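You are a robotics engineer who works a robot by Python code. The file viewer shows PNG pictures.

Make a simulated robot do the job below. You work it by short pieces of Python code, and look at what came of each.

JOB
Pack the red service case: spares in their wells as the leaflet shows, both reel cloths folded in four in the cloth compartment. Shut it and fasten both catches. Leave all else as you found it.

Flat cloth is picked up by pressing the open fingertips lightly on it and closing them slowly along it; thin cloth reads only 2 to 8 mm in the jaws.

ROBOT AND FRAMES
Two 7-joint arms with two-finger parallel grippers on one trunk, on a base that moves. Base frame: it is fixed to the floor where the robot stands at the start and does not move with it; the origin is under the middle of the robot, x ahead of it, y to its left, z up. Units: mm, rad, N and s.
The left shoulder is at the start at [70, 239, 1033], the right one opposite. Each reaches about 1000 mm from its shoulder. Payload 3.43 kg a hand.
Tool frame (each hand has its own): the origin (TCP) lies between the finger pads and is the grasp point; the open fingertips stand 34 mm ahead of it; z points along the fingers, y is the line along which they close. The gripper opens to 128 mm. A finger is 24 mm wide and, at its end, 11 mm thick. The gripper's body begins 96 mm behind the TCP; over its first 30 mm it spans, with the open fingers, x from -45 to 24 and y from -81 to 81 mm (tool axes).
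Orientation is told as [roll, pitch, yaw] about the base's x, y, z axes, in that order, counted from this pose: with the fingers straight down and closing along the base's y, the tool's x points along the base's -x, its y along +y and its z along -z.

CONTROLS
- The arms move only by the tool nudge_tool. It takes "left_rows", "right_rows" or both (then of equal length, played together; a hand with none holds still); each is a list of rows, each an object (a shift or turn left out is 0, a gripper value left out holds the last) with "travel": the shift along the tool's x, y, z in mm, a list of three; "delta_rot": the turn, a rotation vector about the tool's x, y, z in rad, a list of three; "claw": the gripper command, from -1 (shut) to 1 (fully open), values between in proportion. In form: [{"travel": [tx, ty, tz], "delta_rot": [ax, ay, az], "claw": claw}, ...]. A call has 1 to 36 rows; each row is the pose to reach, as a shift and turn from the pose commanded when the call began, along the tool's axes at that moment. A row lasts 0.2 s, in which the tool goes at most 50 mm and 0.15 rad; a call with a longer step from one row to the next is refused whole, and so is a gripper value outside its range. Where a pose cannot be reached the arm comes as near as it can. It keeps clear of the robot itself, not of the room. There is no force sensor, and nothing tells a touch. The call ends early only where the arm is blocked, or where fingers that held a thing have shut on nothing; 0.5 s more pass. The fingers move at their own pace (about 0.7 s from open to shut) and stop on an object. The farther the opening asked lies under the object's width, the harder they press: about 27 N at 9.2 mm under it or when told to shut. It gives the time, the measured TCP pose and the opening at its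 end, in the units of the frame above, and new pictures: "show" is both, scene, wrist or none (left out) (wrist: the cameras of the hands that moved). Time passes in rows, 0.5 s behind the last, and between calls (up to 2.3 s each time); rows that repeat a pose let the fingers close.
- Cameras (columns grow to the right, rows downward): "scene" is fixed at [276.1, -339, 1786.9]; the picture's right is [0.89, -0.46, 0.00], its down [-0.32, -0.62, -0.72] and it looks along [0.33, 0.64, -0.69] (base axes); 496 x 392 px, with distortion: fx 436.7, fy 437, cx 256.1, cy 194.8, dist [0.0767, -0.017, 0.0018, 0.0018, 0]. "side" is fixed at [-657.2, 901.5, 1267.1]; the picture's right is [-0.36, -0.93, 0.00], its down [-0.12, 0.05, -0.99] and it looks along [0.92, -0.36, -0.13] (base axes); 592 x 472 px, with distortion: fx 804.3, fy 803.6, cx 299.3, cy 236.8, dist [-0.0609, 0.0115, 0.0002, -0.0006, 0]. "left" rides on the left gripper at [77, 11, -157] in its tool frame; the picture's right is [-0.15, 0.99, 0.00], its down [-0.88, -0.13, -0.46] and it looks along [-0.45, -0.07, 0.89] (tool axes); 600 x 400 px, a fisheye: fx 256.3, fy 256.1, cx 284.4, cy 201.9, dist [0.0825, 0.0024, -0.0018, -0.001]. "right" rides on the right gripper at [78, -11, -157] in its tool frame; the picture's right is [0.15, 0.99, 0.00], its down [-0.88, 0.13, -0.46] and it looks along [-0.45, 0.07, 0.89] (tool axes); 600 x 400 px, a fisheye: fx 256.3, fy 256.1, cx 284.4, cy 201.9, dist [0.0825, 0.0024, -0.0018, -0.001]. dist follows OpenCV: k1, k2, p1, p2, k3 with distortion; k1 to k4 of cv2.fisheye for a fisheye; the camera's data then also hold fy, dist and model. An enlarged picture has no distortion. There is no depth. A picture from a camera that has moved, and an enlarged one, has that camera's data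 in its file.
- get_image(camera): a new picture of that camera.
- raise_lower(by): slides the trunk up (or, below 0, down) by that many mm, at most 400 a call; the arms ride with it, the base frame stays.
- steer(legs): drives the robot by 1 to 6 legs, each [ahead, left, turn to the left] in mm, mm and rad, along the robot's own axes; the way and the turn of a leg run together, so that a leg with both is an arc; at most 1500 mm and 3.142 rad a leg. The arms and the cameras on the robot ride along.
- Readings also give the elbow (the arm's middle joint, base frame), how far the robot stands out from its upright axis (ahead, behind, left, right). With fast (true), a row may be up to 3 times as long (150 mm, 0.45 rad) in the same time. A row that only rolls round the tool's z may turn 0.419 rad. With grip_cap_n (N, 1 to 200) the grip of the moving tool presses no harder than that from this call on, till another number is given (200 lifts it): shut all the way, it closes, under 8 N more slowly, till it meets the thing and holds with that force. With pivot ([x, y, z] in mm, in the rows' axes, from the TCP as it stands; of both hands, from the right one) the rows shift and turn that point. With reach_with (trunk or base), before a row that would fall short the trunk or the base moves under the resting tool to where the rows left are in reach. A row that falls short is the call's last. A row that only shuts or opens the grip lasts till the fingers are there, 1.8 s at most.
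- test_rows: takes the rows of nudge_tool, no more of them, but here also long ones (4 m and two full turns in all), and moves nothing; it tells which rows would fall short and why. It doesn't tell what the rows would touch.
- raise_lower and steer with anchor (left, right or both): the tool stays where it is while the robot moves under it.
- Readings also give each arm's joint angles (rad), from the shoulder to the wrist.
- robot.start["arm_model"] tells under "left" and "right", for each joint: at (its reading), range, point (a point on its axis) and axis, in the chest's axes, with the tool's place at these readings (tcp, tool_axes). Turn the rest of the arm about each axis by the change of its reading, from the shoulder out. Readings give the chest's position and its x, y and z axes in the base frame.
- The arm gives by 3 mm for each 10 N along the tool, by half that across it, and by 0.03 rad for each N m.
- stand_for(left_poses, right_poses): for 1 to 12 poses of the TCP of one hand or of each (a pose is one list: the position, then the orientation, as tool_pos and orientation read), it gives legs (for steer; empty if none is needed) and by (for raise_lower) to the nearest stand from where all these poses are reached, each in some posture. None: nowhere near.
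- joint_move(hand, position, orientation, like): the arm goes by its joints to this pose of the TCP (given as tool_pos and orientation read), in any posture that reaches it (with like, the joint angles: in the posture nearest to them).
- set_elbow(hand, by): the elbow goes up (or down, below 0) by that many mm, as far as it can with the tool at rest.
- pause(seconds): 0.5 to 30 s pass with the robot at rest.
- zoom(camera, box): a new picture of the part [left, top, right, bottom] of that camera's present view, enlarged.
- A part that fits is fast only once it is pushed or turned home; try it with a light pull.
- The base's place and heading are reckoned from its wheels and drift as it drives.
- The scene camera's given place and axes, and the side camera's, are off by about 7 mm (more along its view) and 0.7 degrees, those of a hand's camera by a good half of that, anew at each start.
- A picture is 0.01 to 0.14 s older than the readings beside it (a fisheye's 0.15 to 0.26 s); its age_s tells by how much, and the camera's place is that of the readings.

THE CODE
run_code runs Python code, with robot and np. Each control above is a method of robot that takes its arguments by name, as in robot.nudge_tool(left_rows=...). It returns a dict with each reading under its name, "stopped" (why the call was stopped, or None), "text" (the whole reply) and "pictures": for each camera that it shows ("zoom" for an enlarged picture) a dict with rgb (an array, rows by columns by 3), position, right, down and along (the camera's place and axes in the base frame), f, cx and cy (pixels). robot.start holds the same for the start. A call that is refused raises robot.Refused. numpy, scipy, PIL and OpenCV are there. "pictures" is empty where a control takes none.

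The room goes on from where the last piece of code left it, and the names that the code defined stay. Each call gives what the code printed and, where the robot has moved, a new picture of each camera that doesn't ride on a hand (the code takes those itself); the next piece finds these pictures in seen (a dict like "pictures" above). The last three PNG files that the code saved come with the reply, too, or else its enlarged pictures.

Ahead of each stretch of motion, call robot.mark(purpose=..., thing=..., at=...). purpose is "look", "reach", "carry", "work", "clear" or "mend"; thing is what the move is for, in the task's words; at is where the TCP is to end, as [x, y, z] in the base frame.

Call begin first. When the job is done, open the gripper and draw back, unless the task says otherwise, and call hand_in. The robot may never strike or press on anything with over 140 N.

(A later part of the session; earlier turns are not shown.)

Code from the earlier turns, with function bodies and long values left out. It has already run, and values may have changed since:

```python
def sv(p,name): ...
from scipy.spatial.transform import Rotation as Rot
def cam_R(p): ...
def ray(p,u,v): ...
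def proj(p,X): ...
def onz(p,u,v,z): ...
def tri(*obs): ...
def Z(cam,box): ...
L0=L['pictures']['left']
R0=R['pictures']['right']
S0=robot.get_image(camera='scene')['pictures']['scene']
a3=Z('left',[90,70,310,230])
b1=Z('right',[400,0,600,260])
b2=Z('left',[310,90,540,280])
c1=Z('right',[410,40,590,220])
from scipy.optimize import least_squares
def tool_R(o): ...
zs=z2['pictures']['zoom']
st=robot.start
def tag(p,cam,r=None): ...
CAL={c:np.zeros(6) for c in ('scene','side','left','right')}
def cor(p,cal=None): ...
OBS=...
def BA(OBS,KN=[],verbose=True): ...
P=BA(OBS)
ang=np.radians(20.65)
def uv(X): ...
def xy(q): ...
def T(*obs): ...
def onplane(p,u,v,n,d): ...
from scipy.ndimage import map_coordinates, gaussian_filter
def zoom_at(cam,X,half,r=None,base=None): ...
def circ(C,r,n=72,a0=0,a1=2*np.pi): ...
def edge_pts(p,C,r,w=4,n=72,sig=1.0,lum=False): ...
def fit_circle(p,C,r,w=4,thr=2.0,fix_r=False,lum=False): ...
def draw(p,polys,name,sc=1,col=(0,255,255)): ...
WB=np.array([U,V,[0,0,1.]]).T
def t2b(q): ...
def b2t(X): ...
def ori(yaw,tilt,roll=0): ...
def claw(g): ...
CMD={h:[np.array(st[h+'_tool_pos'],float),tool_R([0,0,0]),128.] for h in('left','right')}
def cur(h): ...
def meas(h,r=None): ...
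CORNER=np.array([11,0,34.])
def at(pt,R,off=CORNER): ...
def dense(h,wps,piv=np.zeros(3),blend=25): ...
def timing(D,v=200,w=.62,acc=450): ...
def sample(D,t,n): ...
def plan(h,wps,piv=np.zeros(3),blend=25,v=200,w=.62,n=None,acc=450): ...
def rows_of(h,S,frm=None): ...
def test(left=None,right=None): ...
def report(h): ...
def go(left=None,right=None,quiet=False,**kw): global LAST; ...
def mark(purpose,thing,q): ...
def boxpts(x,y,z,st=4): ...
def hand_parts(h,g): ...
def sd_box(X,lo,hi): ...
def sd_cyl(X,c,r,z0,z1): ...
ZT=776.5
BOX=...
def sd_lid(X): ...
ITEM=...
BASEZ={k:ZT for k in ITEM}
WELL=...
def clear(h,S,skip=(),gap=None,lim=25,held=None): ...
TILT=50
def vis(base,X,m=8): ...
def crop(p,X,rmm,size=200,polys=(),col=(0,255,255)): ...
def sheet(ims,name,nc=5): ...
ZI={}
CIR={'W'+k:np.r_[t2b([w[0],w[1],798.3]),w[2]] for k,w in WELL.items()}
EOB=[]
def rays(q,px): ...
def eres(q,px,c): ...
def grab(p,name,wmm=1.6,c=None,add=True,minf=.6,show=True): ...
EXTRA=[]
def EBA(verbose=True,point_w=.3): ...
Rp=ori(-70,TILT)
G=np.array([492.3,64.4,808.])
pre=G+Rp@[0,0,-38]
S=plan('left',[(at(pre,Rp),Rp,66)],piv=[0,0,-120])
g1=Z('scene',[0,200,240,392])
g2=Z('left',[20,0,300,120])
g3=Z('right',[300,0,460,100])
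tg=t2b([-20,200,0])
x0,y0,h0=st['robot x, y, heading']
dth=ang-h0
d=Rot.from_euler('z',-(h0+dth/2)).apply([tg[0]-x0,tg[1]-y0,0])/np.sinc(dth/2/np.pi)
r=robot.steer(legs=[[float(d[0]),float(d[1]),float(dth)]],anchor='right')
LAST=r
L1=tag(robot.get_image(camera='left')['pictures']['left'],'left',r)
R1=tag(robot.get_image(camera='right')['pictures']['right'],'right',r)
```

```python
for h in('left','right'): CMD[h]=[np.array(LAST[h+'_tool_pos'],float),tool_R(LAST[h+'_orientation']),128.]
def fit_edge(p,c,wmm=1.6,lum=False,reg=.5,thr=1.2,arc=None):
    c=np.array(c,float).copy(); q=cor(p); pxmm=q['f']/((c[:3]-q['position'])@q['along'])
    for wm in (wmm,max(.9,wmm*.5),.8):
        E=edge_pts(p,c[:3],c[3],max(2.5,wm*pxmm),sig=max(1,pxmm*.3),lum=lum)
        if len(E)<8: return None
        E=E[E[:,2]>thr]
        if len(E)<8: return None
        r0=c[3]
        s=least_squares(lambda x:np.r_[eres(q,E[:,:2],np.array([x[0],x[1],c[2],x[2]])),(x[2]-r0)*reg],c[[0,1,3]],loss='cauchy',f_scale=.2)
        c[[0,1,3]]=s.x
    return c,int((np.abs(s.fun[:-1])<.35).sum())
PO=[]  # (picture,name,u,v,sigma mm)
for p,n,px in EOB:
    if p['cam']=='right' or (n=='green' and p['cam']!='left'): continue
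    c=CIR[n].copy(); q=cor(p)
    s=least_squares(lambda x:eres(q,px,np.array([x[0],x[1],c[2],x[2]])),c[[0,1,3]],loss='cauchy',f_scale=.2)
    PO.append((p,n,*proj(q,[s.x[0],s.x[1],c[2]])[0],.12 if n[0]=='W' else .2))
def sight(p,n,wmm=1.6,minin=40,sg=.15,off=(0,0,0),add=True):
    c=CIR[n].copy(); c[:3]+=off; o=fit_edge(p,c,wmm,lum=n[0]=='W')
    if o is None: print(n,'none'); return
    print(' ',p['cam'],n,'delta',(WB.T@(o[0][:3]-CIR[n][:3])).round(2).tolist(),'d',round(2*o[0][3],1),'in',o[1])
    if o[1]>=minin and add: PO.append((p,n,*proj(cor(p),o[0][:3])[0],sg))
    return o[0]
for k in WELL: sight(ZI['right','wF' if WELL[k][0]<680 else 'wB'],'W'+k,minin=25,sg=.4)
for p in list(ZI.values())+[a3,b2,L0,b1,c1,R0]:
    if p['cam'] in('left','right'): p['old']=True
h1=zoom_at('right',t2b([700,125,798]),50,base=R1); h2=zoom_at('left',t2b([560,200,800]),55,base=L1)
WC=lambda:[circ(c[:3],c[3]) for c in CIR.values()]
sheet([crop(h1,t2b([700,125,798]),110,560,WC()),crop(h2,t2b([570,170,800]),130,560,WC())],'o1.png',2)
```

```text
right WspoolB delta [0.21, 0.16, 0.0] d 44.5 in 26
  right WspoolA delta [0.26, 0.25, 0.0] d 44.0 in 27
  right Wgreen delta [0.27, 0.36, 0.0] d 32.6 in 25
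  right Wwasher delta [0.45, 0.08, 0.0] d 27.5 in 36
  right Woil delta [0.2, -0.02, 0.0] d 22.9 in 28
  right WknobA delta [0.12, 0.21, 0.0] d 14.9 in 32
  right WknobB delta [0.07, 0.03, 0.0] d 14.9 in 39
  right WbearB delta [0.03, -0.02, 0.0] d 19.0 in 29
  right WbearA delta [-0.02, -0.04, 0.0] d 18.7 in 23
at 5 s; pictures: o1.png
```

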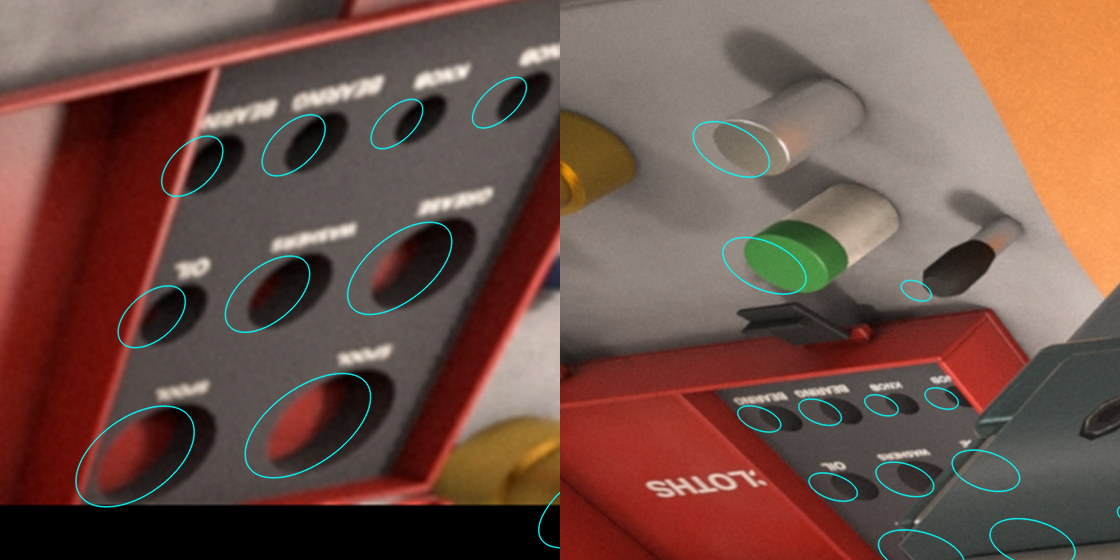

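```python
CAL['drift']=np.zeros(6); PIV=t2b([600,150,800]); PIV0=PIV.copy()
def cor(p,cal=None):
    cal=cal or CAL; e=cal[p['cam']]; Rc=cam_R(p)
    if 'Rn' not in p:
        u_,_,vt=np.linalg.svd(Rc); p['Rn']=u_@vt
    Rc=p['Rn']
    q=dict(p); pos=np.array(p['position'])+Rc.T@e[:3]; Rn=Rc.T@Rot.from_rotvec(e[3:]).as_matrix()
    if p.get('old') or p['cam'] in('scene','side'):
        d=cal['drift']; Rd=Rot.from_rotvec(d[3:]).as_matrix(); pos=PIV0+Rd@(pos-PIV0)+d[:3]; Rn=Rd@Rn
    q['position']=pos; q['right'],q['down'],q['along']=Rn.T
    return q
o=[]
for k in WELL: o.append(sight(h1,'W'+k,wmm=3,off=WB@[0,9,0],minin=22,sg=.4))
for k in ('bearA','bearB','knobB','oil','washer'): sight(h2,'W'+k,wmm=2.5,off=WB@[1,11,0],minin=40,sg=.25)
for k in ('washer','knobA'): sight(h2,k,wmm=2.5,off=WB@[-1,12,0],minin=40,sg=.3)
PTS={n:c[:3].copy() for n,c in CIR.items()}
for n in ['orN','orFR','orFL','caseBL','oil']:
    PTS[n]=P[n].copy()
    for p,u,v in OBS[n]: PO.append((p,n,u,v,.7))
def PBA(verbose=True):
    names=[n for n in PTS if any(o[1]==n for o in PO)]; cams=list(CAL); wn=[i for i,n in enumerate(names) if n[0]=='W']; m=6*len(cams)
    grp={}
    for p,n,u,v,sg in PO: grp.setdefault(id(p),(p,[]))[1].append((names.index(n),u,v,sg))
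    grp=[(p,np.array(l)) for p,l in grp.values()]
    # each arm pose has its own small error
    keys=sorted({(p['cam'],)+tuple(p['tcp']) for p,l in grp if 'tcp' in p}); k0=m+3*len(names)
    def res(x,split=False):
        cal={c:x[6*i:6*i+6]*[1,1,1,.001,.001,.001] for i,c in enumerate(cams)}; X=x[m:k0].reshape(-1,3); r=[]; PE=x[k0:].reshape(-1,6)
        for p,l in grp:
            q=cor(p,cal)
            if 'tcp' in p:
                e=PE[keys.index((p['cam'],)+tuple(p['tcp']))]; Rd=Rot.from_rotvec(e[3:]*.001).as_matrix()
                q['position']=p['tcp']+Rd@(q['position']-p['tcp'])+e[:3]
                for k in('right','down','along'): q[k]=Rd@q[k]
            Y=X[l[:,0].astype(int)]; dep=np.linalg.norm(Y-q['position'],axis=1)
            r.append(((proj(q,Y)-l[:,1:3])*(dep/q['f']/l[:,3])[:,None]).ravel())
        if split: return r
        zw=X[wn,2]; r.append((zw-zw.mean())/.05)
        for f in EXTRA: r.append(np.atleast_1d(f(dict(zip(names,X)),cal)))
        for i,c in enumerate(cams):
            r.append(x[6*i:6*i+6]/([5,5,8,9,9,9] if c in('scene','side') else [20,20,.3,.5,.5,20] if c=='drift' else [2.5,2.5,3,5,5,5]))
        r.append((PE/[.35,.35,.35,1,1,1]).ravel())
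        return np.concatenate(r)
    x0=np.concatenate([CAL[c]*[1,1,1,1000,1000,1000] for c in cams]+[PTS[n] for n in names]+[np.zeros(6*len(keys))])
    s=least_squares(res,x0,loss='soft_l1',max_nfev=20)
    for i,c in enumerate(cams): CAL[c]=s.x[6*i:6*i+6]*[1,1,1,.001,.001,.001]; print(c,s.x[6*i:6*i+6])
    rr=np.concatenate(res(s.x,True)); print('rms',np.sqrt((rr**2).mean()).round(2),'max',np.abs(rr).max().round(1))
    cov=np.linalg.pinv(s.jac.T@s.jac); sd=np.sqrt(np.diag(cov))
    for i,(n,X) in enumerate(zip(names,s.x[m:k0].reshape(-1,3))):
        PTS[n]=X
        if n in CIR: CIR[n][:3]=X
        if verbose: print(n,b2t(X).round(1).tolist(),'+-',sd[m+3*i:m+3*i+3])
    if verbose:
        for k,e in zip(keys,s.x[k0:].reshape(-1,6)): print(k[0],b2t(k[1:]),e)
PBA()
```

```text
right WspoolB delta [-0.2, 9.04, 0.0] d 44.4 in 30
  right WspoolA delta [0.67, 9.17, 0.0] d 44.2 in 30
  right Wgreen delta [-0.05, 8.45, 0.0] d 32.8 in 27
  right Wwasher delta [0.5, 8.32, 0.0] d 27.6 in 32
  right Woil delta [0.92, 8.27, 0.0] d 22.8 in 25
  right WknobA delta [-0.25, 7.74, 0.0] d 15.0 in 26
  right WknobB delta [0.12, 7.75, 0.0] d 14.8 in 38
  right WbearB delta [0.57, 7.8, 0.0] d 18.9 in 32
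  right WbearA delta [0.78, 7.76, 0.0] d 18.8 in 34
  left WbearA delta [1.42, 11.23, 0.0] d 19.4 in 58
  left WbearB delta [0.9, 11.07, 0.0] d 19.4 in 58
  left WknobB delta [0.55, 11.1, 0.0] d 15.4 in 64
  left Woil delta [1.33, 11.89, 0.0] d 23.2 in 59
  left Wwasher delta [0.39, 11.47, 0.0] d 27.5 in 33
  left washer delta [0.2, 8.76, 0.0] d 27.8 in 43
  left knobA delta [-0.61, 10.18, 0.0] d 11.8 in 46
scene [-1.3 -1.4 -0.1 -6.1 -7.7 -8.5]
side [ 4.3  0.   9.7 -0.2 -0.9 -4.2]
left [-5.2  3.1  1.2  6.8 -3.  10.4]
right [-2.6 -0.5 -0.1  1.3  2.5  5. ]
drift [-1.7  5.1 -0.   0.  -0.1  5.8]
rms 0.51 max 2.3
WspoolB [765.6, 158.4, 801.0] +- [2.9 4.5 3. ]
WspoolA [766.0, 90.8, 801.0] +- [2.9 4.4 3. ]
Wgreen [703.8, 166.0, 801.0] +- [2.7 4.4 3. ]
Wwasher [704.1, 119.2, 800.9] +- [2.7 4.3 3. ]
Woil [704.4, 77.4, 801.0] +- [2.7 4.3 3. ]
WknobA [649.0, 173.7, 801.0] +- [2.6 4.3 3. ]
WknobB [649.2, 140.8, 800.9] +- [2.6 4.2 3. ]
WbearB [649.4, 107.0, 801.0] +- [2.5 4.2 3. ]
WbearA [649.6, 73.1, 801.0] +- [2.5 4.2 3. ]
spoolA [493.5, 64.6, 821.9] +- [2.4 4.  2.9]
spoolB [812.7, 266.1, 821.7] +- [3.1 4.7 2.9]
washer [488.2, 192.5, 815.2] +- [2.5 4.  2.9]
green [545.0, 169.4, 817.7] +- [2.4 4.  1.3]
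bearA [725.6, 253.0, 819.2] +- [2.8 4.5 2.9]
bearB [712.0, 518.5, 819.1] +- [3.1 5.1 2.9]
knobA [564.8, 231.1, 820.6] +- [2.5 4.2 2.9]
knobB [770.7, 492.9, 820.7] +- [3.1 5.1 2.9]
orN [438.4, 263.7, 781.6] +- [2.6 4.1 3.1]
orFR [688.1, 259.6, 781.9] +- [2.8 4.5 3.1]
orFL [693.5, 506.9, 781.6] +- [3.1 5.  3.1]
caseBL [799.5, 195.5, 812.2] +- [3.1 4.6 3. ]
oil [519.2, -7.5, 830.8] +- [2.4 4.1 2.9]
left [427.6 620.2 945.6] [ 0.3 -1.6  0.1 -0.4 -0.1 -4.3]
left [573.9 236.4 945.1] [-0.   0.2 -0.1  0.5  0.4  1.8]
right [ 650.4 -314.4  972.1] [-0.   0.1  0.   0.4 -0.4  0.5]
right [ 655.2 -313.1  972. ] [ 0.  -1.7  0.  -0.4  0.4 -1.8]
at 5 s; pictures: none, as the robot has not moved
```

```python
def refresh(zt=None):
    global ZT,ZF
    ZF=float(np.mean([PTS['W'+k][2] for k in WELL])); ZT=ZF-21.5 if zt is None else zt
    for k in ITEM:
        if k not in DONE: ITEM[k][:2]=list(b2t(PTS[k])[:2]); BASEZ[k]=ZT
    for k in WELL: WELL[k]=(*b2t(PTS['W'+k])[:2],WELL[k][2])
    d=np.array([np.mean([WELL[k][0] for k in WELL])-693.2,np.mean([WELL[k][1] for k in WELL])-122.64,ZF-798.3])
    for k in BOX0: BOX[k]=(np.array(BOX0[k][0])+d,np.array(BOX0[k][1])+d)
    return d
DONE=set(); BOX0=dict(BOX); print(refresh())
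Rp=ori(-40,TILT); G=np.array([*ITEM['spoolA'][:2],ZT+31.5])
pre=G+Rp@[0,0,-42]
SL=plan('left',[(at(pre,Rp),Rp,70)],piv=[0,0,-100],v=220)
Rw=ori(72,38)
SR=plan('right',[([685,-135,915],Rw,128)],piv=[0,0,-150],n=len(SL))
clear('left',SL); clear('right',SR); test(SL,SR)
```

```text
[0.2 0.3 2.7]
15 rows; near: []
15 rows; near: []
every row is in reach
at 5 s; pictures: scene, side
```

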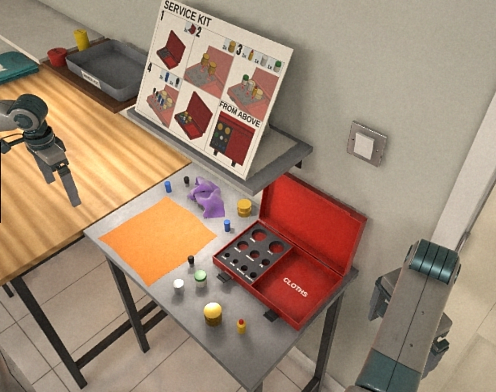

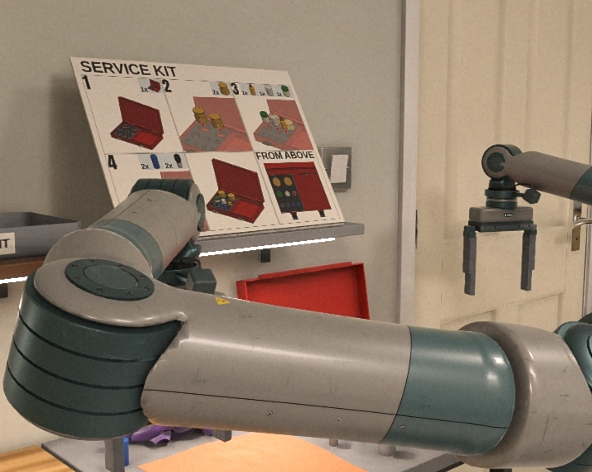

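```python
for k in('bearB','knobB'):
    ZI['scene',k]=zoom_at('scene',PTS[k],42,base=S0); sight(ZI['scene',k],k,wmm=2,minin=35,sg=.2)
pz0=zoom_at('scene',t2b([780,390,790]),45,base=S0); sv(pz0,'o3.png')
mark('reach','spool',SL[-1][0])
r=go(SL,SR)
def hand(h):
    return tag(robot.get_image(camera=h)['pictures'][h],h,LAST)
L2=hand('left'); R2=hand('right')
draw(L2,WC(),'o1.png',2); draw(R2,WC(),'o2.png',2)
```

```text
scene bearB delta [-0.02, -0.9, 0.0] d 18.6 in 64
  scene knobB delta [-0.04, -0.75, 0.0] d 11.7 in 50
left tcp [453.5  98.2 868.3] err [-0.9  0.7  0.1] rot err mrad [1.4 3.6 1.2] gap 70.9 elbow [ 459.3  501.2 1126. ] q [1.812, 0.223, -1.836, 2.412, 0.656, -1.283, 1.744]
right tcp [ 684.  -134.6  915.9] err [-1.   0.4  0.9] rot err mrad [ 5.3  0.8 -4.2] gap 128.2 elbow [ 319.3 -377.9 1043. ] q [1.585, 0.97, -1.393, 1.388, 2.039, -1.302, -0.852]
at 9 s; pictures: scene, side, o3.png, o1.png, o2.png
```

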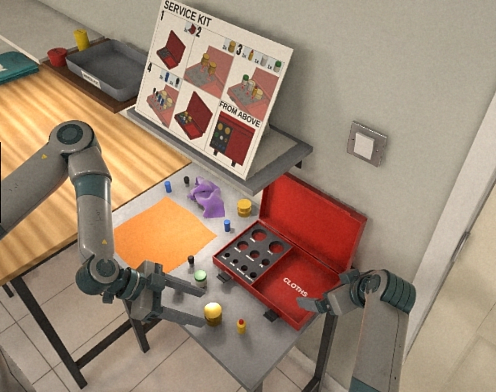

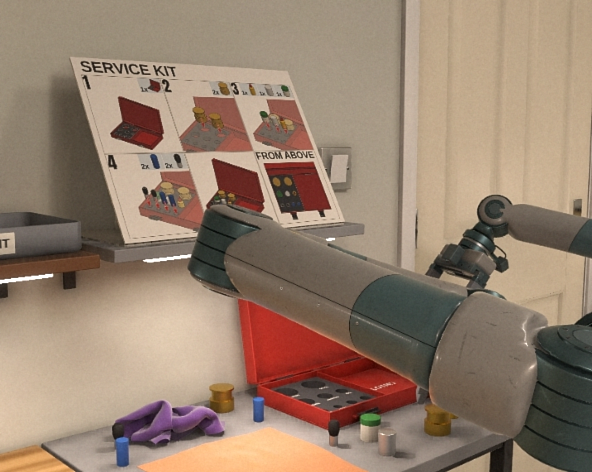

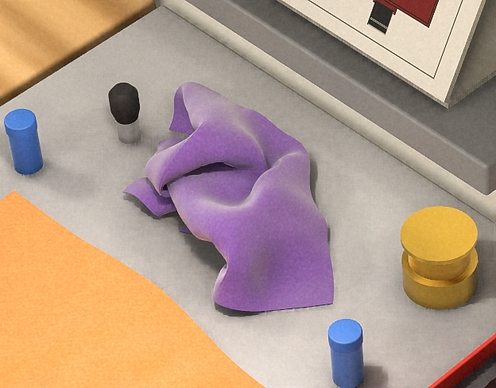

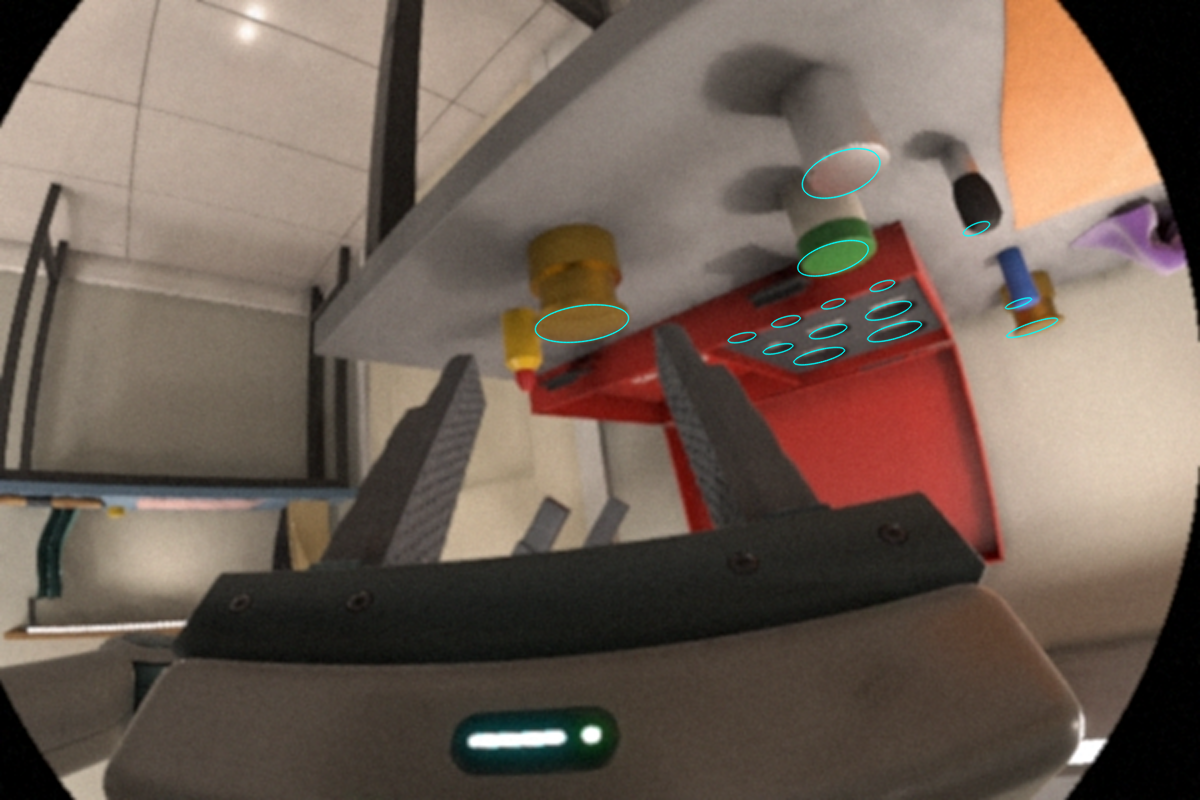

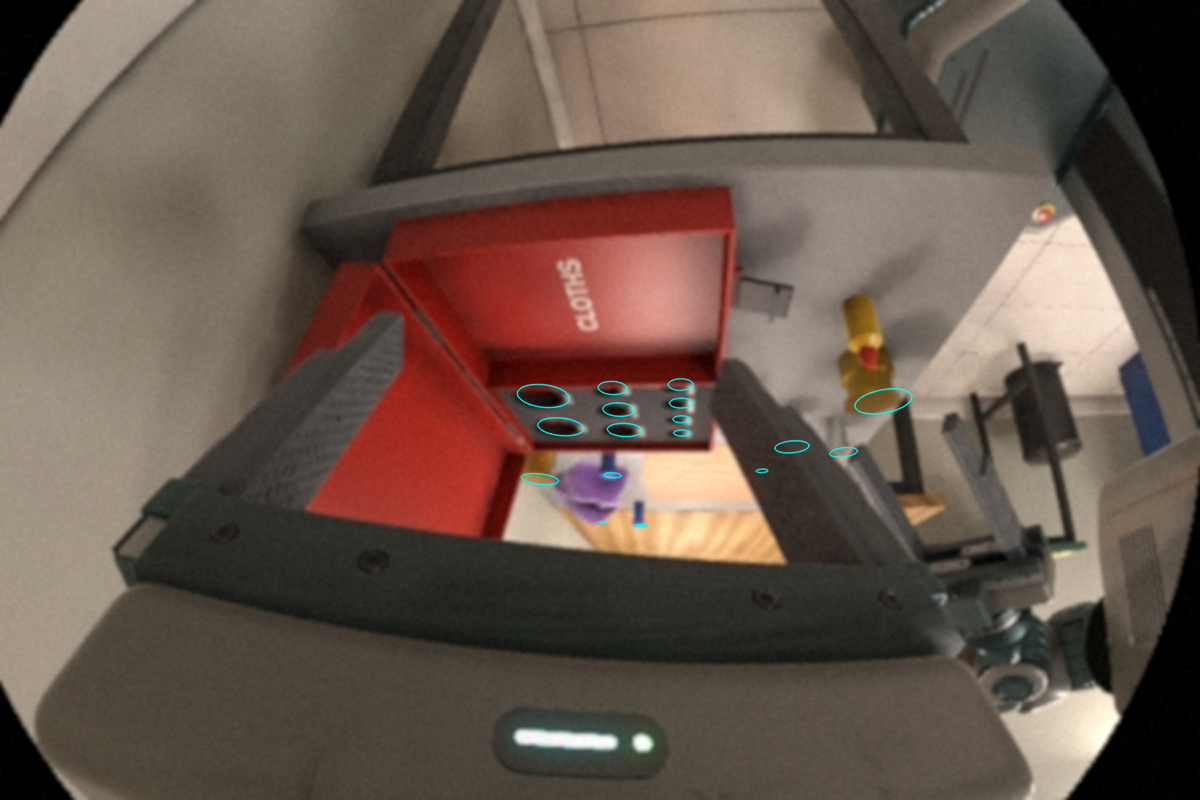

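```python
i1=zoom_at('left',PTS['spoolA'],50,base=L2); i2=zoom_at('left',PTS['Wwasher'],50,base=L2); i3=zoom_at('left',(PTS['washer']+PTS['green'])/2,55,base=L2)
j1=zoom_at('right',PTS['Wwasher'],50,base=R2); j2=zoom_at('right',PTS['spoolA'],50,base=R2)
i4=zoom_at('left',t2b(meas('left')[0]+meas('left')[1]@[0,0,30]),75,base=L2)
def fing(h,w=12):
    p,R=meas(h); g=LAST[h+'_finger_gap']/2
    return [np.array([t2b(p+R@q) for q in([w,s*g,34],[w,s*(g+11),34],[-w,s*(g+11),34],[-w,s*g,34])]) for s in(1,-1)]+[np.array([t2b(p+R@q) for q in([w,s*g,34],[w,s*g,-20],[-w,s*g,-20],[-w,s*g,34])]) for s in(1,-1)]
sheet([draw(i4,WC()+fing('left'),None),draw(i2,WC(),None),draw(i3,WC(),None),draw(j1,WC(),None)],'o1.png',2)
k1=zoom_at('scene',t2b([470,85,840]),42,base=S0); draw(k1,WC()+fing('left'),'o2.png',2)
```

```text
at 9 s; pictures: o1.png, o2.png
```

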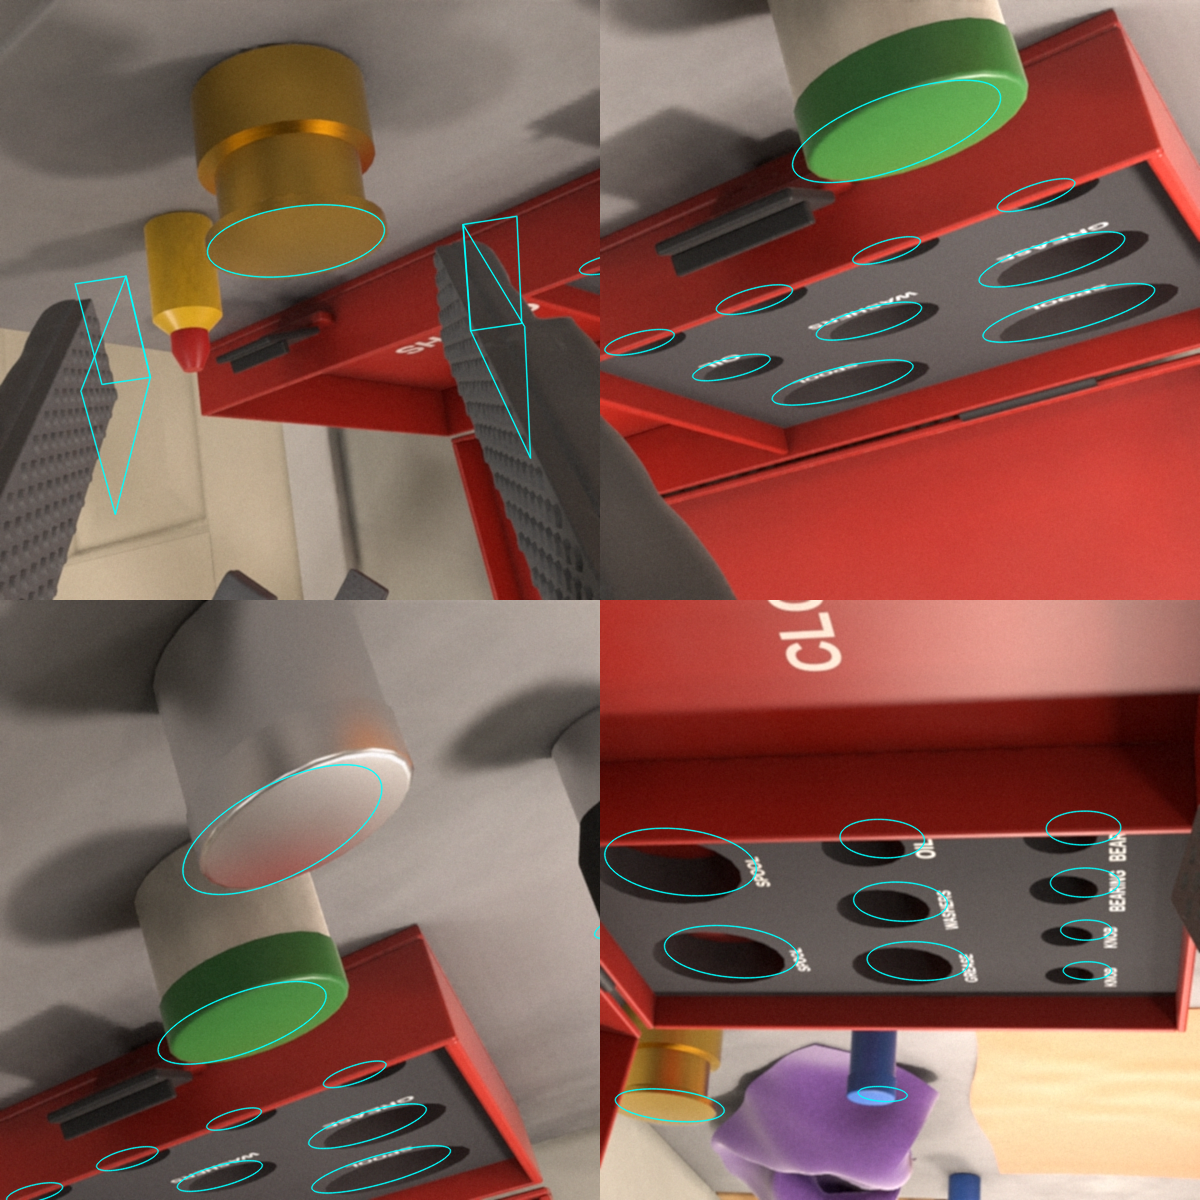

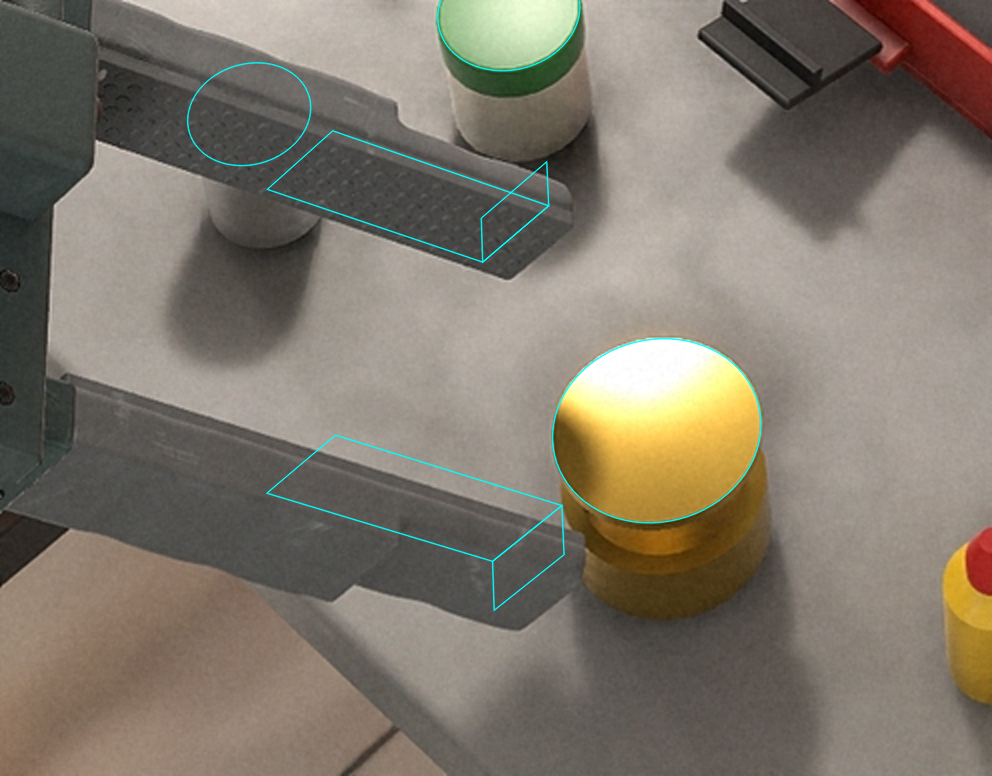

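```python
def search(p,circles,rng=30,lum=False):
    q=cor(p); im=gaussian_filter(p['rgb'].astype(float),(1.5,1.5,0)); gy,gx=np.gradient(im,axis=(0,1))
    A=[];N=[]
    for c in circles:
        a=proj(q,circ(c[:3],c[3],48)); tg=np.roll(a,-1,0)-np.roll(a,1,0); n=np.stack([tg[:,1],-tg[:,0]],1); A.append(a); N.append(n/np.linalg.norm(n,axis=1)[:,None])
    A=np.vstack(A); N=np.vstack(N); H,W=im.shape[:2]; best=(-1,0,0)
    for dx in range(-rng,rng+1):
        for dy in range(-rng,rng+1):
            x=np.clip(np.round(A[:,0]+dx).astype(int),0,W-1); y=np.clip(np.round(A[:,1]+dy).astype(int),0,H-1)
            g=np.linalg.norm(gx[y,x]*N[:,:1]+gy[y,x]*N[:,1:],axis=1); s=np.minimum(g,4).mean()
            if s>best[0]: best=(s,dx,dy)
    return best[1:]
def sights(p,names,rng=30,sg=.2,minin=35,add=True,wmm=1.2):
    d=search(p,[CIR[n] for n in names],rng); q=cor(p); out=[]
    for n in names:
        c=proj(q,CIR[n][:3])[0]+d; X=onz(q,c[0],c[1],CIR[n][2])
        o=sight(p,n,wmm=wmm,off=X-CIR[n][:3],sg=sg,minin=minin,add=add)
        if o is not None: out.append(circ(o[:3],o[3]))
    return out
o1=sights(i4,['spoolA'],12); o2=sights(i2,['WspoolA','WspoolB','Wgreen','Wwasher'],30); o3=sights(i3,['washer'],35)+sights(i3,['green'],30)
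o4=sights(j1,['WspoolB','Wgreen','Wwasher','WknobA','WknobB','WbearB'],25)+sights(j1,['spoolB'],25)+sights(j1,['bearA'],20)
sheet([draw(i4,o1,None),draw(i2,o2,None),draw(i3,o3,None),draw(j1,o4,None)],'o1.png',2)
gL=LAST['left_finger_gap']/2
FO=[(i4,np.array([11,gL,33]),436,251),(i4,np.array([11,-gL,33]),92,299)]
def fres(X,cal):
    r=[]
    for p,q,u,v in FO:
        c=cor(p,cal); Y=p['tcp']+p['Rt']@q; r+=list((proj(c,Y)[0]-[u,v])*np.linalg.norm(Y-c['position'])/c['f']/[.4,1.2])
    return np.array(r)
EXTRA=[fres]
PBA(); print(fres(None,CAL))
draw(k1,WC()+fing('left'),'o2.png',2)
```

```text
left spoolA delta [0.88, -0.52, 0.0] d 45.0 in 68
  left WspoolA delta [8.27, 1.87, 0.0] d 46.5 in 64
  left WspoolB delta [8.38, 3.85, 0.0] d 46.5 in 65
  left Wgreen delta [6.1, 3.72, 0.0] d 34.4 in 64
  left Wwasher delta [6.21, 2.43, 0.0] d 29.2 in 61
  left washer delta [1.12, 3.07, 0.0] d 27.8 in 44
  left green delta [2.4, 2.81, 0.0] d 33.3 in 60
  right WspoolB delta [5.63, 5.3, 0.0] d 44.8 in 72
  right Wgreen delta [5.74, 4.85, 0.0] d 33.0 in 72
  right Wwasher delta [5.92, 5.29, 0.0] d 28.3 in 72
  right WknobA delta [5.84, 4.43, 0.0] d 15.3 in 72
  right WknobB delta [5.99, 4.85, 0.0] d 15.4 in 72
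  right WbearB delta [6.13, 4.98, 0.0] d 19.4 in 72
  right spoolB delta [4.18, 4.61, 0.0] d 43.2 in 58
  right bearA delta [4.99, 4.94, 0.0] d 18.4 in 72
scene [ -2.9  -5.7  -0.7  -6.1 -10.3  -8.9]
side [-0.9  2.2 -0.4  0.2 -2.6 -3.4]
left [ 3.1 -1.1  0.3  6.3 -2.3  8.2]
right [ 3.7 -0.1  0.8  0.2  4.5  3.3]
drift [-2.6  7.4  0.2  0.   0.  11.2]
rms 0.46 max 2.6
WspoolB [767.8, 170.6, 798.8] +- [0.9 1.5 1.1]
WspoolA [768.6, 102.5, 798.8] +- [0.9 1.4 1.1]
Wgreen [705.6, 177.8, 798.8] +- [0.8 1.4 1.1]
Wwasher [706.2, 130.7, 798.8] +- [0.8 1.4 1.1]
Woil [706.8, 88.6, 798.8] +- [0.8 1.3 1.1]
WknobA [650.4, 185.2, 798.8] +- [0.8 1.4 1.1]
WknobB [650.8, 152.1, 798.8] +- [0.8 1.3 1. ]
WbearB [651.3, 118.0, 798.8] +- [0.8 1.3 1. ]
WbearA [651.7, 83.9, 798.8] +- [0.8 1.3 1.1]
spoolA [494.9, 74.3, 819.7] +- [0.8 1.2 1.1]
spoolB [814.0, 279.1, 820.0] +- [0.9 1.7 1.1]
washer [488.8, 203.0, 813.3] +- [0.8 1.3 1.1]
green [545.9, 180.3, 815.6] +- [0.8 1.3 1.1]
bearA [726.6, 265.3, 817.5] +- [0.8 1.6 1.1]
bearB [711.2, 531.7, 817.3] +- [0.9 2.  1.1]
knobA [565.4, 242.3, 818.7] +- [0.7 1.4 1.1]
knobB [770.3, 506.4, 819.0] +- [1.  2.  1.1]
orN [438.1, 274.1, 779.4] +- [0.9 1.5 1.2]
orFR [689.1, 271.6, 779.7] +- [0.9 1.6 1.1]
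orFL [692.6, 519.9, 779.7] +- [1.  2.  1.3]
caseBL [801.4, 208.0, 810.3] +- [1.2 1.7 1.3]
oil [521.2, 2.0, 828.7] +- [1.  1.2 1.2]
left [427.6 620.2 945.6] [ 0.   1.1  0.1 -0.3  0.5 -0.8]
left [453.5  98.2 868.3] [-0.9 -0.7 -1.3 -0.5 -0.1 -0.5]
left [573.9 236.4 945.1] [ 0.1  0.1  0.   0.5 -0.2  0.5]
right [ 684.  -134.6  915.9] [ 2.5  0.1  0.1  0.1  0.5 -0.1]
right [ 650.4 -314.4  972.1] [-0.1 -0.1 -0.1 -0.4  0.1  0.2]
right [ 655.2 -313.1  972. ] [-0.   0.   0.1  0.3  0.1  0.2]
[-7.4  0.1 -2.9  0.4]
at 9 s; pictures: o1.png, o2.png
```

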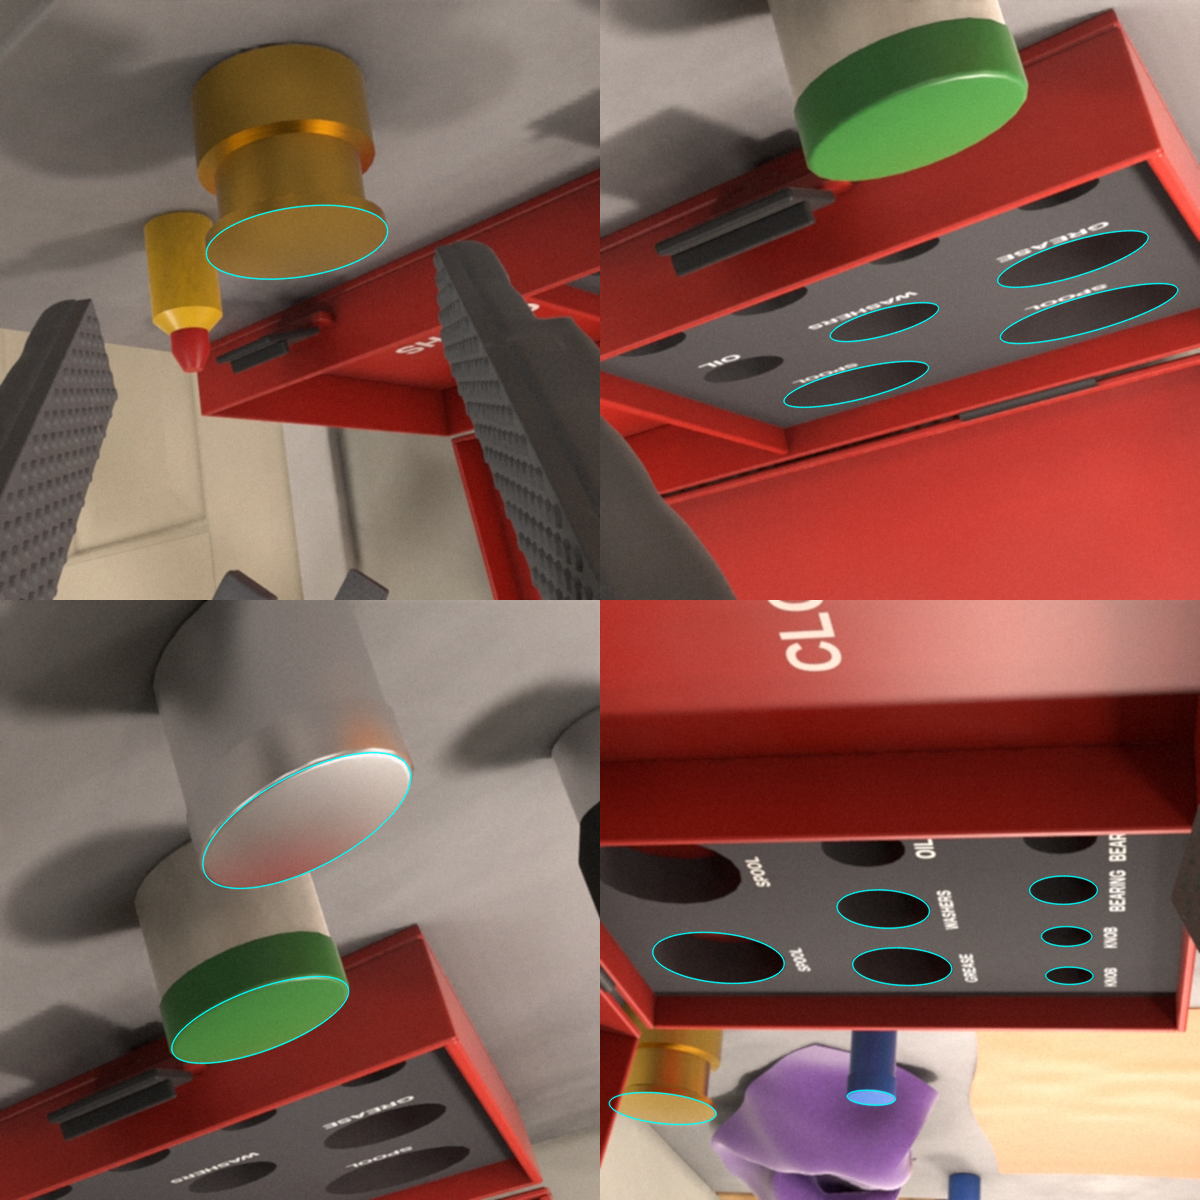

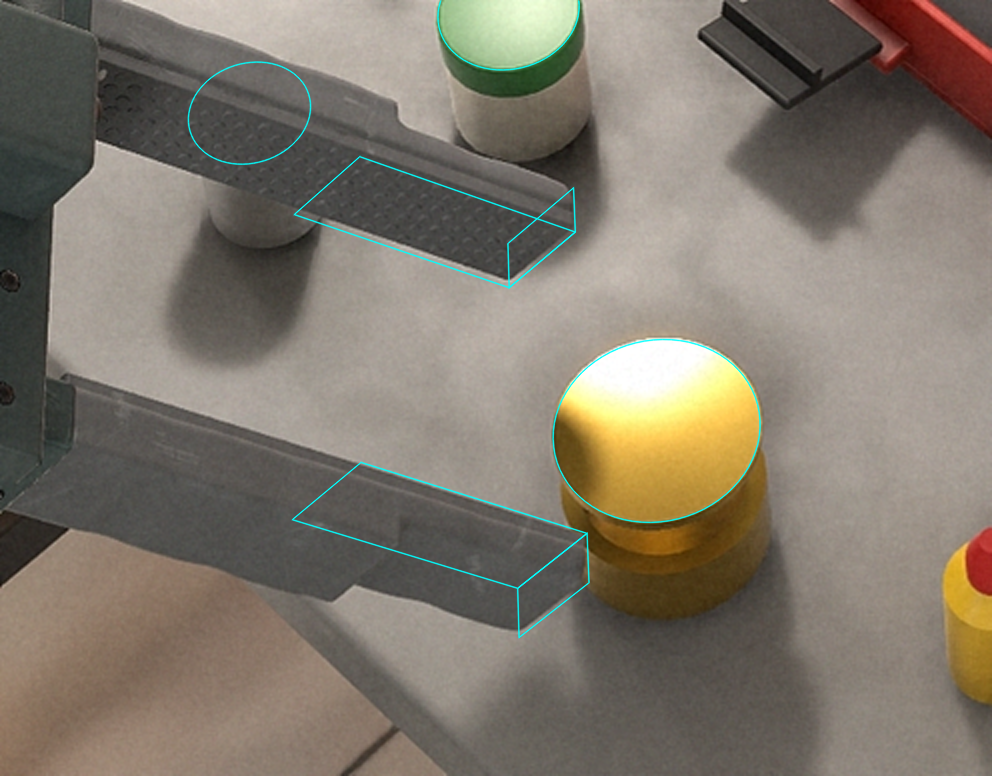

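```python
import inspect
_ls=least_squares
def PBA2(verbose=True):
    global least_squares
    least_squares=lambda f,x0,**k:_ls(f,x0,method='lm',max_nfev=3000)
    try: PBA(verbose)
    finally: least_squares=_ls
PBA2(); print(fres(None,CAL))
sheet([draw(i4,WC()+fing('left',11),None),draw(j1,WC(),None)],'o1.png',2)
draw(k1,WC()+fing('left',11),'o2.png',2)
```

```text
scene [ -2.1  -4.6  -1.   -6.3 -10.9  -9.4]
side [ 1.9  2.1  0.4  0.  -3.3 -4. ]
left [ 0.8 -1.5  0.7  6.1 -1.3  7.1]
right [ 2.3 -0.8  0.4 -0.1  4.2  2.9]
drift [-2.4  7.8  0.2  0.1  0.1 11.3]
rms 0.43 max 2.4
WspoolB [766.8, 169.4, 798.9] +- [0.6 0.5 0.6]
WspoolA [767.6, 101.4, 799.0] +- [0.6 0.5 0.6]
Wgreen [704.6, 176.6, 798.9] +- [0.5 0.5 0.6]
Wwasher [705.3, 129.5, 798.9] +- [0.5 0.4 0.6]
Woil [705.8, 87.5, 798.9] +- [0.5 0.4 0.6]
WknobA [649.5, 183.9, 798.9] +- [0.5 0.4 0.6]
WknobB [649.9, 150.8, 798.9] +- [0.5 0.4 0.6]
WbearB [650.4, 116.8, 798.9] +- [0.5 0.4 0.6]
WbearA [650.8, 82.8, 799.0] +- [0.5 0.4 0.6]
spoolA [494.2, 73.1, 819.9] +- [0.5 0.4 0.6]
spoolB [813.0, 277.9, 820.0] +- [0.6 0.6 0.7]
washer [488.0, 201.6, 813.5] +- [0.5 0.4 0.6]
green [545.1, 178.8, 815.7] +- [0.5 0.4 0.6]
bearA [725.6, 264.1, 817.5] +- [0.6 0.5 0.7]
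bearB [710.0, 530.3, 817.3] +- [0.7 0.8 0.7]
knobA [564.4, 240.8, 818.9] +- [0.5 0.4 0.6]
knobB [769.1, 505.1, 818.9] +- [0.7 0.8 0.7]
orN [437.3, 272.7, 779.5] +- [0.6 0.6 0.8]
orFR [688.1, 270.3, 779.8] +- [0.6 0.7 0.7]
orFL [691.4, 518.6, 779.6] +- [0.9 0.9 0.9]
caseBL [800.4, 207.0, 810.3] +- [0.9 0.8 0.9]
oil [520.4, 0.8, 828.7] +- [0.5 0.5 0.7]
left [427.6 620.2 945.6] [-0.  -0.1  0.1 -0.1  0.4 -0.4]
left [453.5  98.2 868.3] [-0.1 -0.2 -0.5 -0.3 -0.  -0.4]
left [573.9 236.4 945.1] [0.1 0.1 0.4 0.4 0.  0.2]
right [ 684.  -134.6  915.9] [ 0.1  0.1  0.  -0.   0.2 -0.4]
right [ 650.4 -314.4  972.1] [-0.1 -0.1 -0.1 -0.4  0.1  0.4]
right [ 655.2 -313.1  972. ] [ 0.   0.2  0.1  0.6 -0.1  0.1]
[-1.5  0.4  2.5  0.7]
at 9 s; pictures: o1.png, o2.png
```

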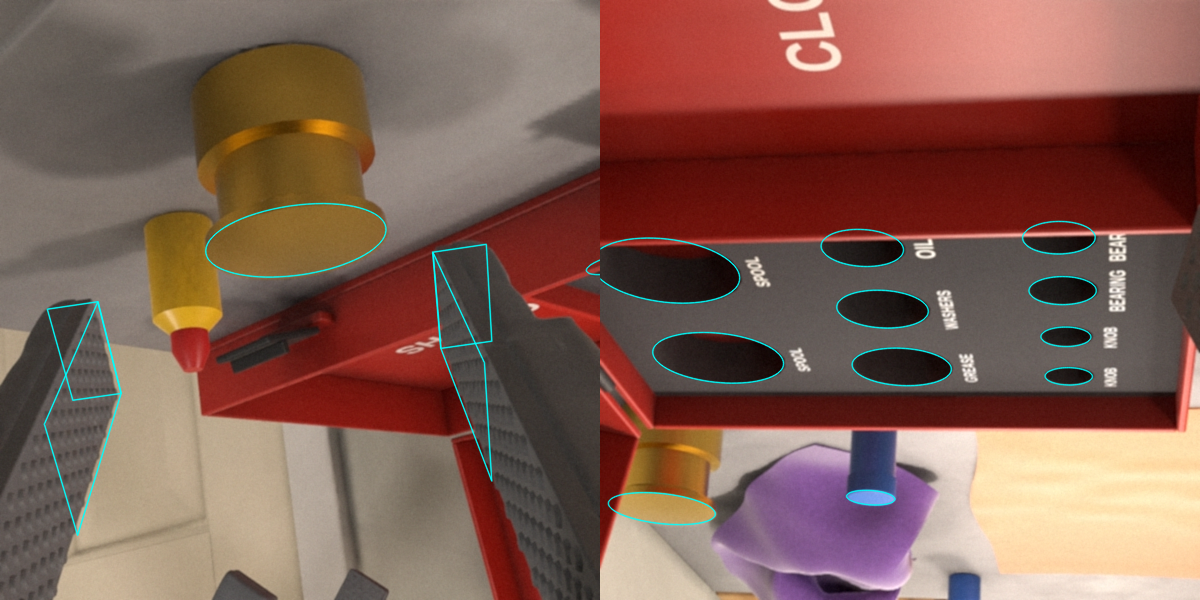

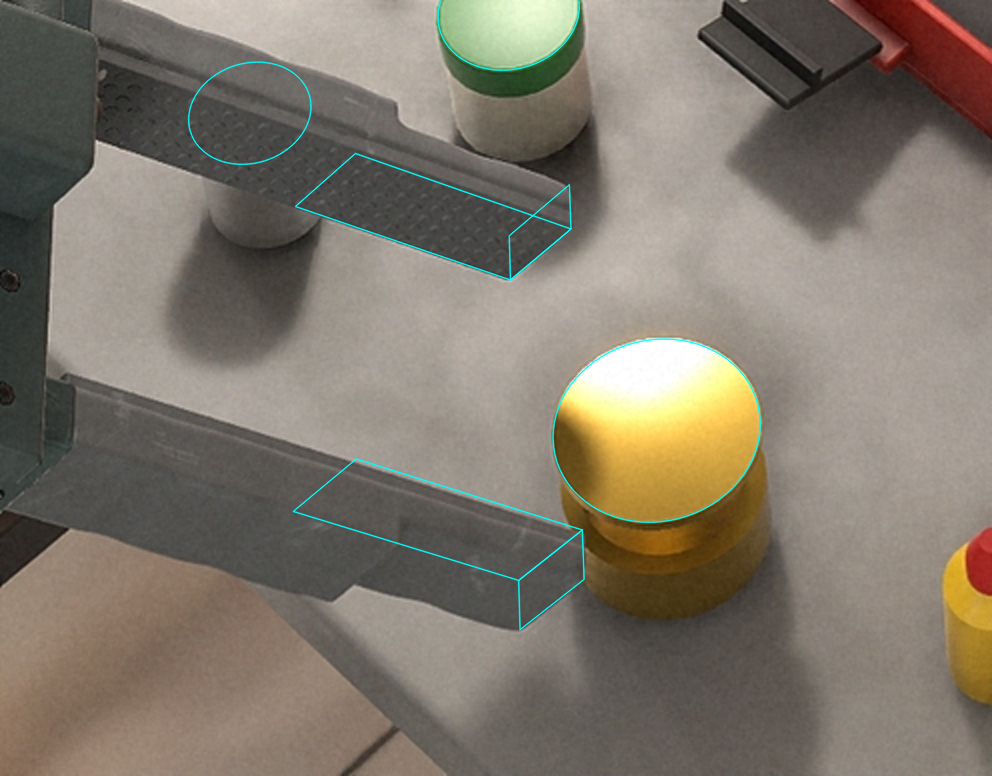

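```python
a_,b_=PTS['WknobA']-PTS['WbearA'],None
ang2=np.arctan2(-a_[0],a_[1]); print(np.degrees(ang2))
U=np.array([np.cos(ang2),np.sin(ang2),0]); V=np.array([-np.sin(ang2),np.cos(ang2),0]); WB=np.array([U,V,[0,0,1.]]).T
W0=np.mean([PTS['W'+k] for k in WELL],0)-WB@[693.2,122.64,0]; W0[2]=0
print(refresh(777.6)); print({k:np.round(v,1).tolist() for k,v in WELL.items()}); print({k:np.round(v,1).tolist() for k,v in ITEM.items()})
# well depth
for k in('spoolA','spoolB','green'):
    for zz in (779.6,780.6,781.6):
        c=CIR['W'+k].copy(); c[2]=zz; q=cor(zs); E=edge_pts(zs,c[:3],c[3],4); E=E[E[:,2]>8]; e=eres(q,E[:,:2],c)
        cc=proj(q,c[:3])[0]; m=(E[:,1]<cc[1]-.6*np.abs(E[:,1]-cc[1]).max()); print(k,zz,np.median(e[m]).round(2),m.sum())
def err(h):
    p,R=meas(h); c,Rc,_=cur(h); return p-c,R@Rc.T
def comp(h,p,R):
    e,E=err(h); return np.array(p)-e,E.T@R
Rp=ori(-40,TILT); G=np.array([*ITEM['spoolA'][:2],ZT+31.0])
pg,Rg=comp('left',at(G,Rp),Rp)
S=plan('left',[(pg+Rp@[0,0,-20],Rg,62),(pg,Rg,56)],v=70,blend=10)
clear('left',S)
mark('reach','spool',pg)
r=go(S)
def corner(h='left'):
    p,R=meas(h); return p+R@CORNER
print(corner(),G)
L3=hand('left'); i5=zoom_at('left',PTS['spoolA'],55,base=L3); o=sights(i5,['spoolA'],10)
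k2=zoom_at('scene',PTS['spoolA'],42,base=S0); sheet([draw(i5,WC()+fing('left',11),None),crop(k2,PTS['spoolA'],60,600)],'o1.png',2)
```

```text
21.411078775467935
[-0.   0.   0.6]
{'spoolB': [765.9, 157.9, 23.0], 'spoolA': [765.9, 89.9, 23.0], 'green': [703.9, 165.9, 17.0], 'washer': [703.9, 118.8, 14.5], 'oil': [703.9, 76.8, 12.0], 'knobA': [648.8, 173.9, 8.0], 'knobB': [648.8, 140.9, 8.0], 'bearB': [648.8, 106.8, 10.0], 'bearA': [648.8, 72.8, 10.0]}
{'spoolA': [492.1, 65.2, 22.0, 42.3], 'spoolB': [813.5, 265.8, 22.0, 42.3], 'oil': [517.4, -7.4, 11.0, 51.0], 'washer': [487.6, 193.7, 13.5, 36.0], 'green': [544.4, 170.3, 16.0, 38.0], 'bearA': [726.0, 253.1, 9.0, 40.0], 'bearB': [713.9, 519.5, 9.0, 40.0], 'knobA': [564.5, 232.0, 9.0, 42.0], 'knobB': [772.7, 493.5, 9.0, 42.0]}
spoolA 779.6 -1.28 7
spoolA 780.6 -1.7 19
spoolA 781.6 -1.13 21
spoolB 779.6 0.36 4
spoolB 780.6 -1.74 13
spoolB 781.6 -1.16 15
green 779.6 -0.21 12
green 780.6 -1.28 13
green 781.6 -0.92 14
4 rows; near: [(5.9, 'finger', 'spoolA', 3)]
left tcp [476.8  76.7 839.1] err [-1.7  0.   0.3] rot err mrad [ 4.1 -3.1 -3.7] gap 55.1 elbow [ 469.   484.9 1102. ] q [1.756, 0.201, -1.887, 2.323, 0.581, -1.244, 1.723]
[491.4  64.5 808.9] [492.1  65.2 808.6]
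  left spoolA delta [1.69, -1.45, 0.0] d 44.5 in 70
at 11 s; pictures: scene, side, o1.png
```

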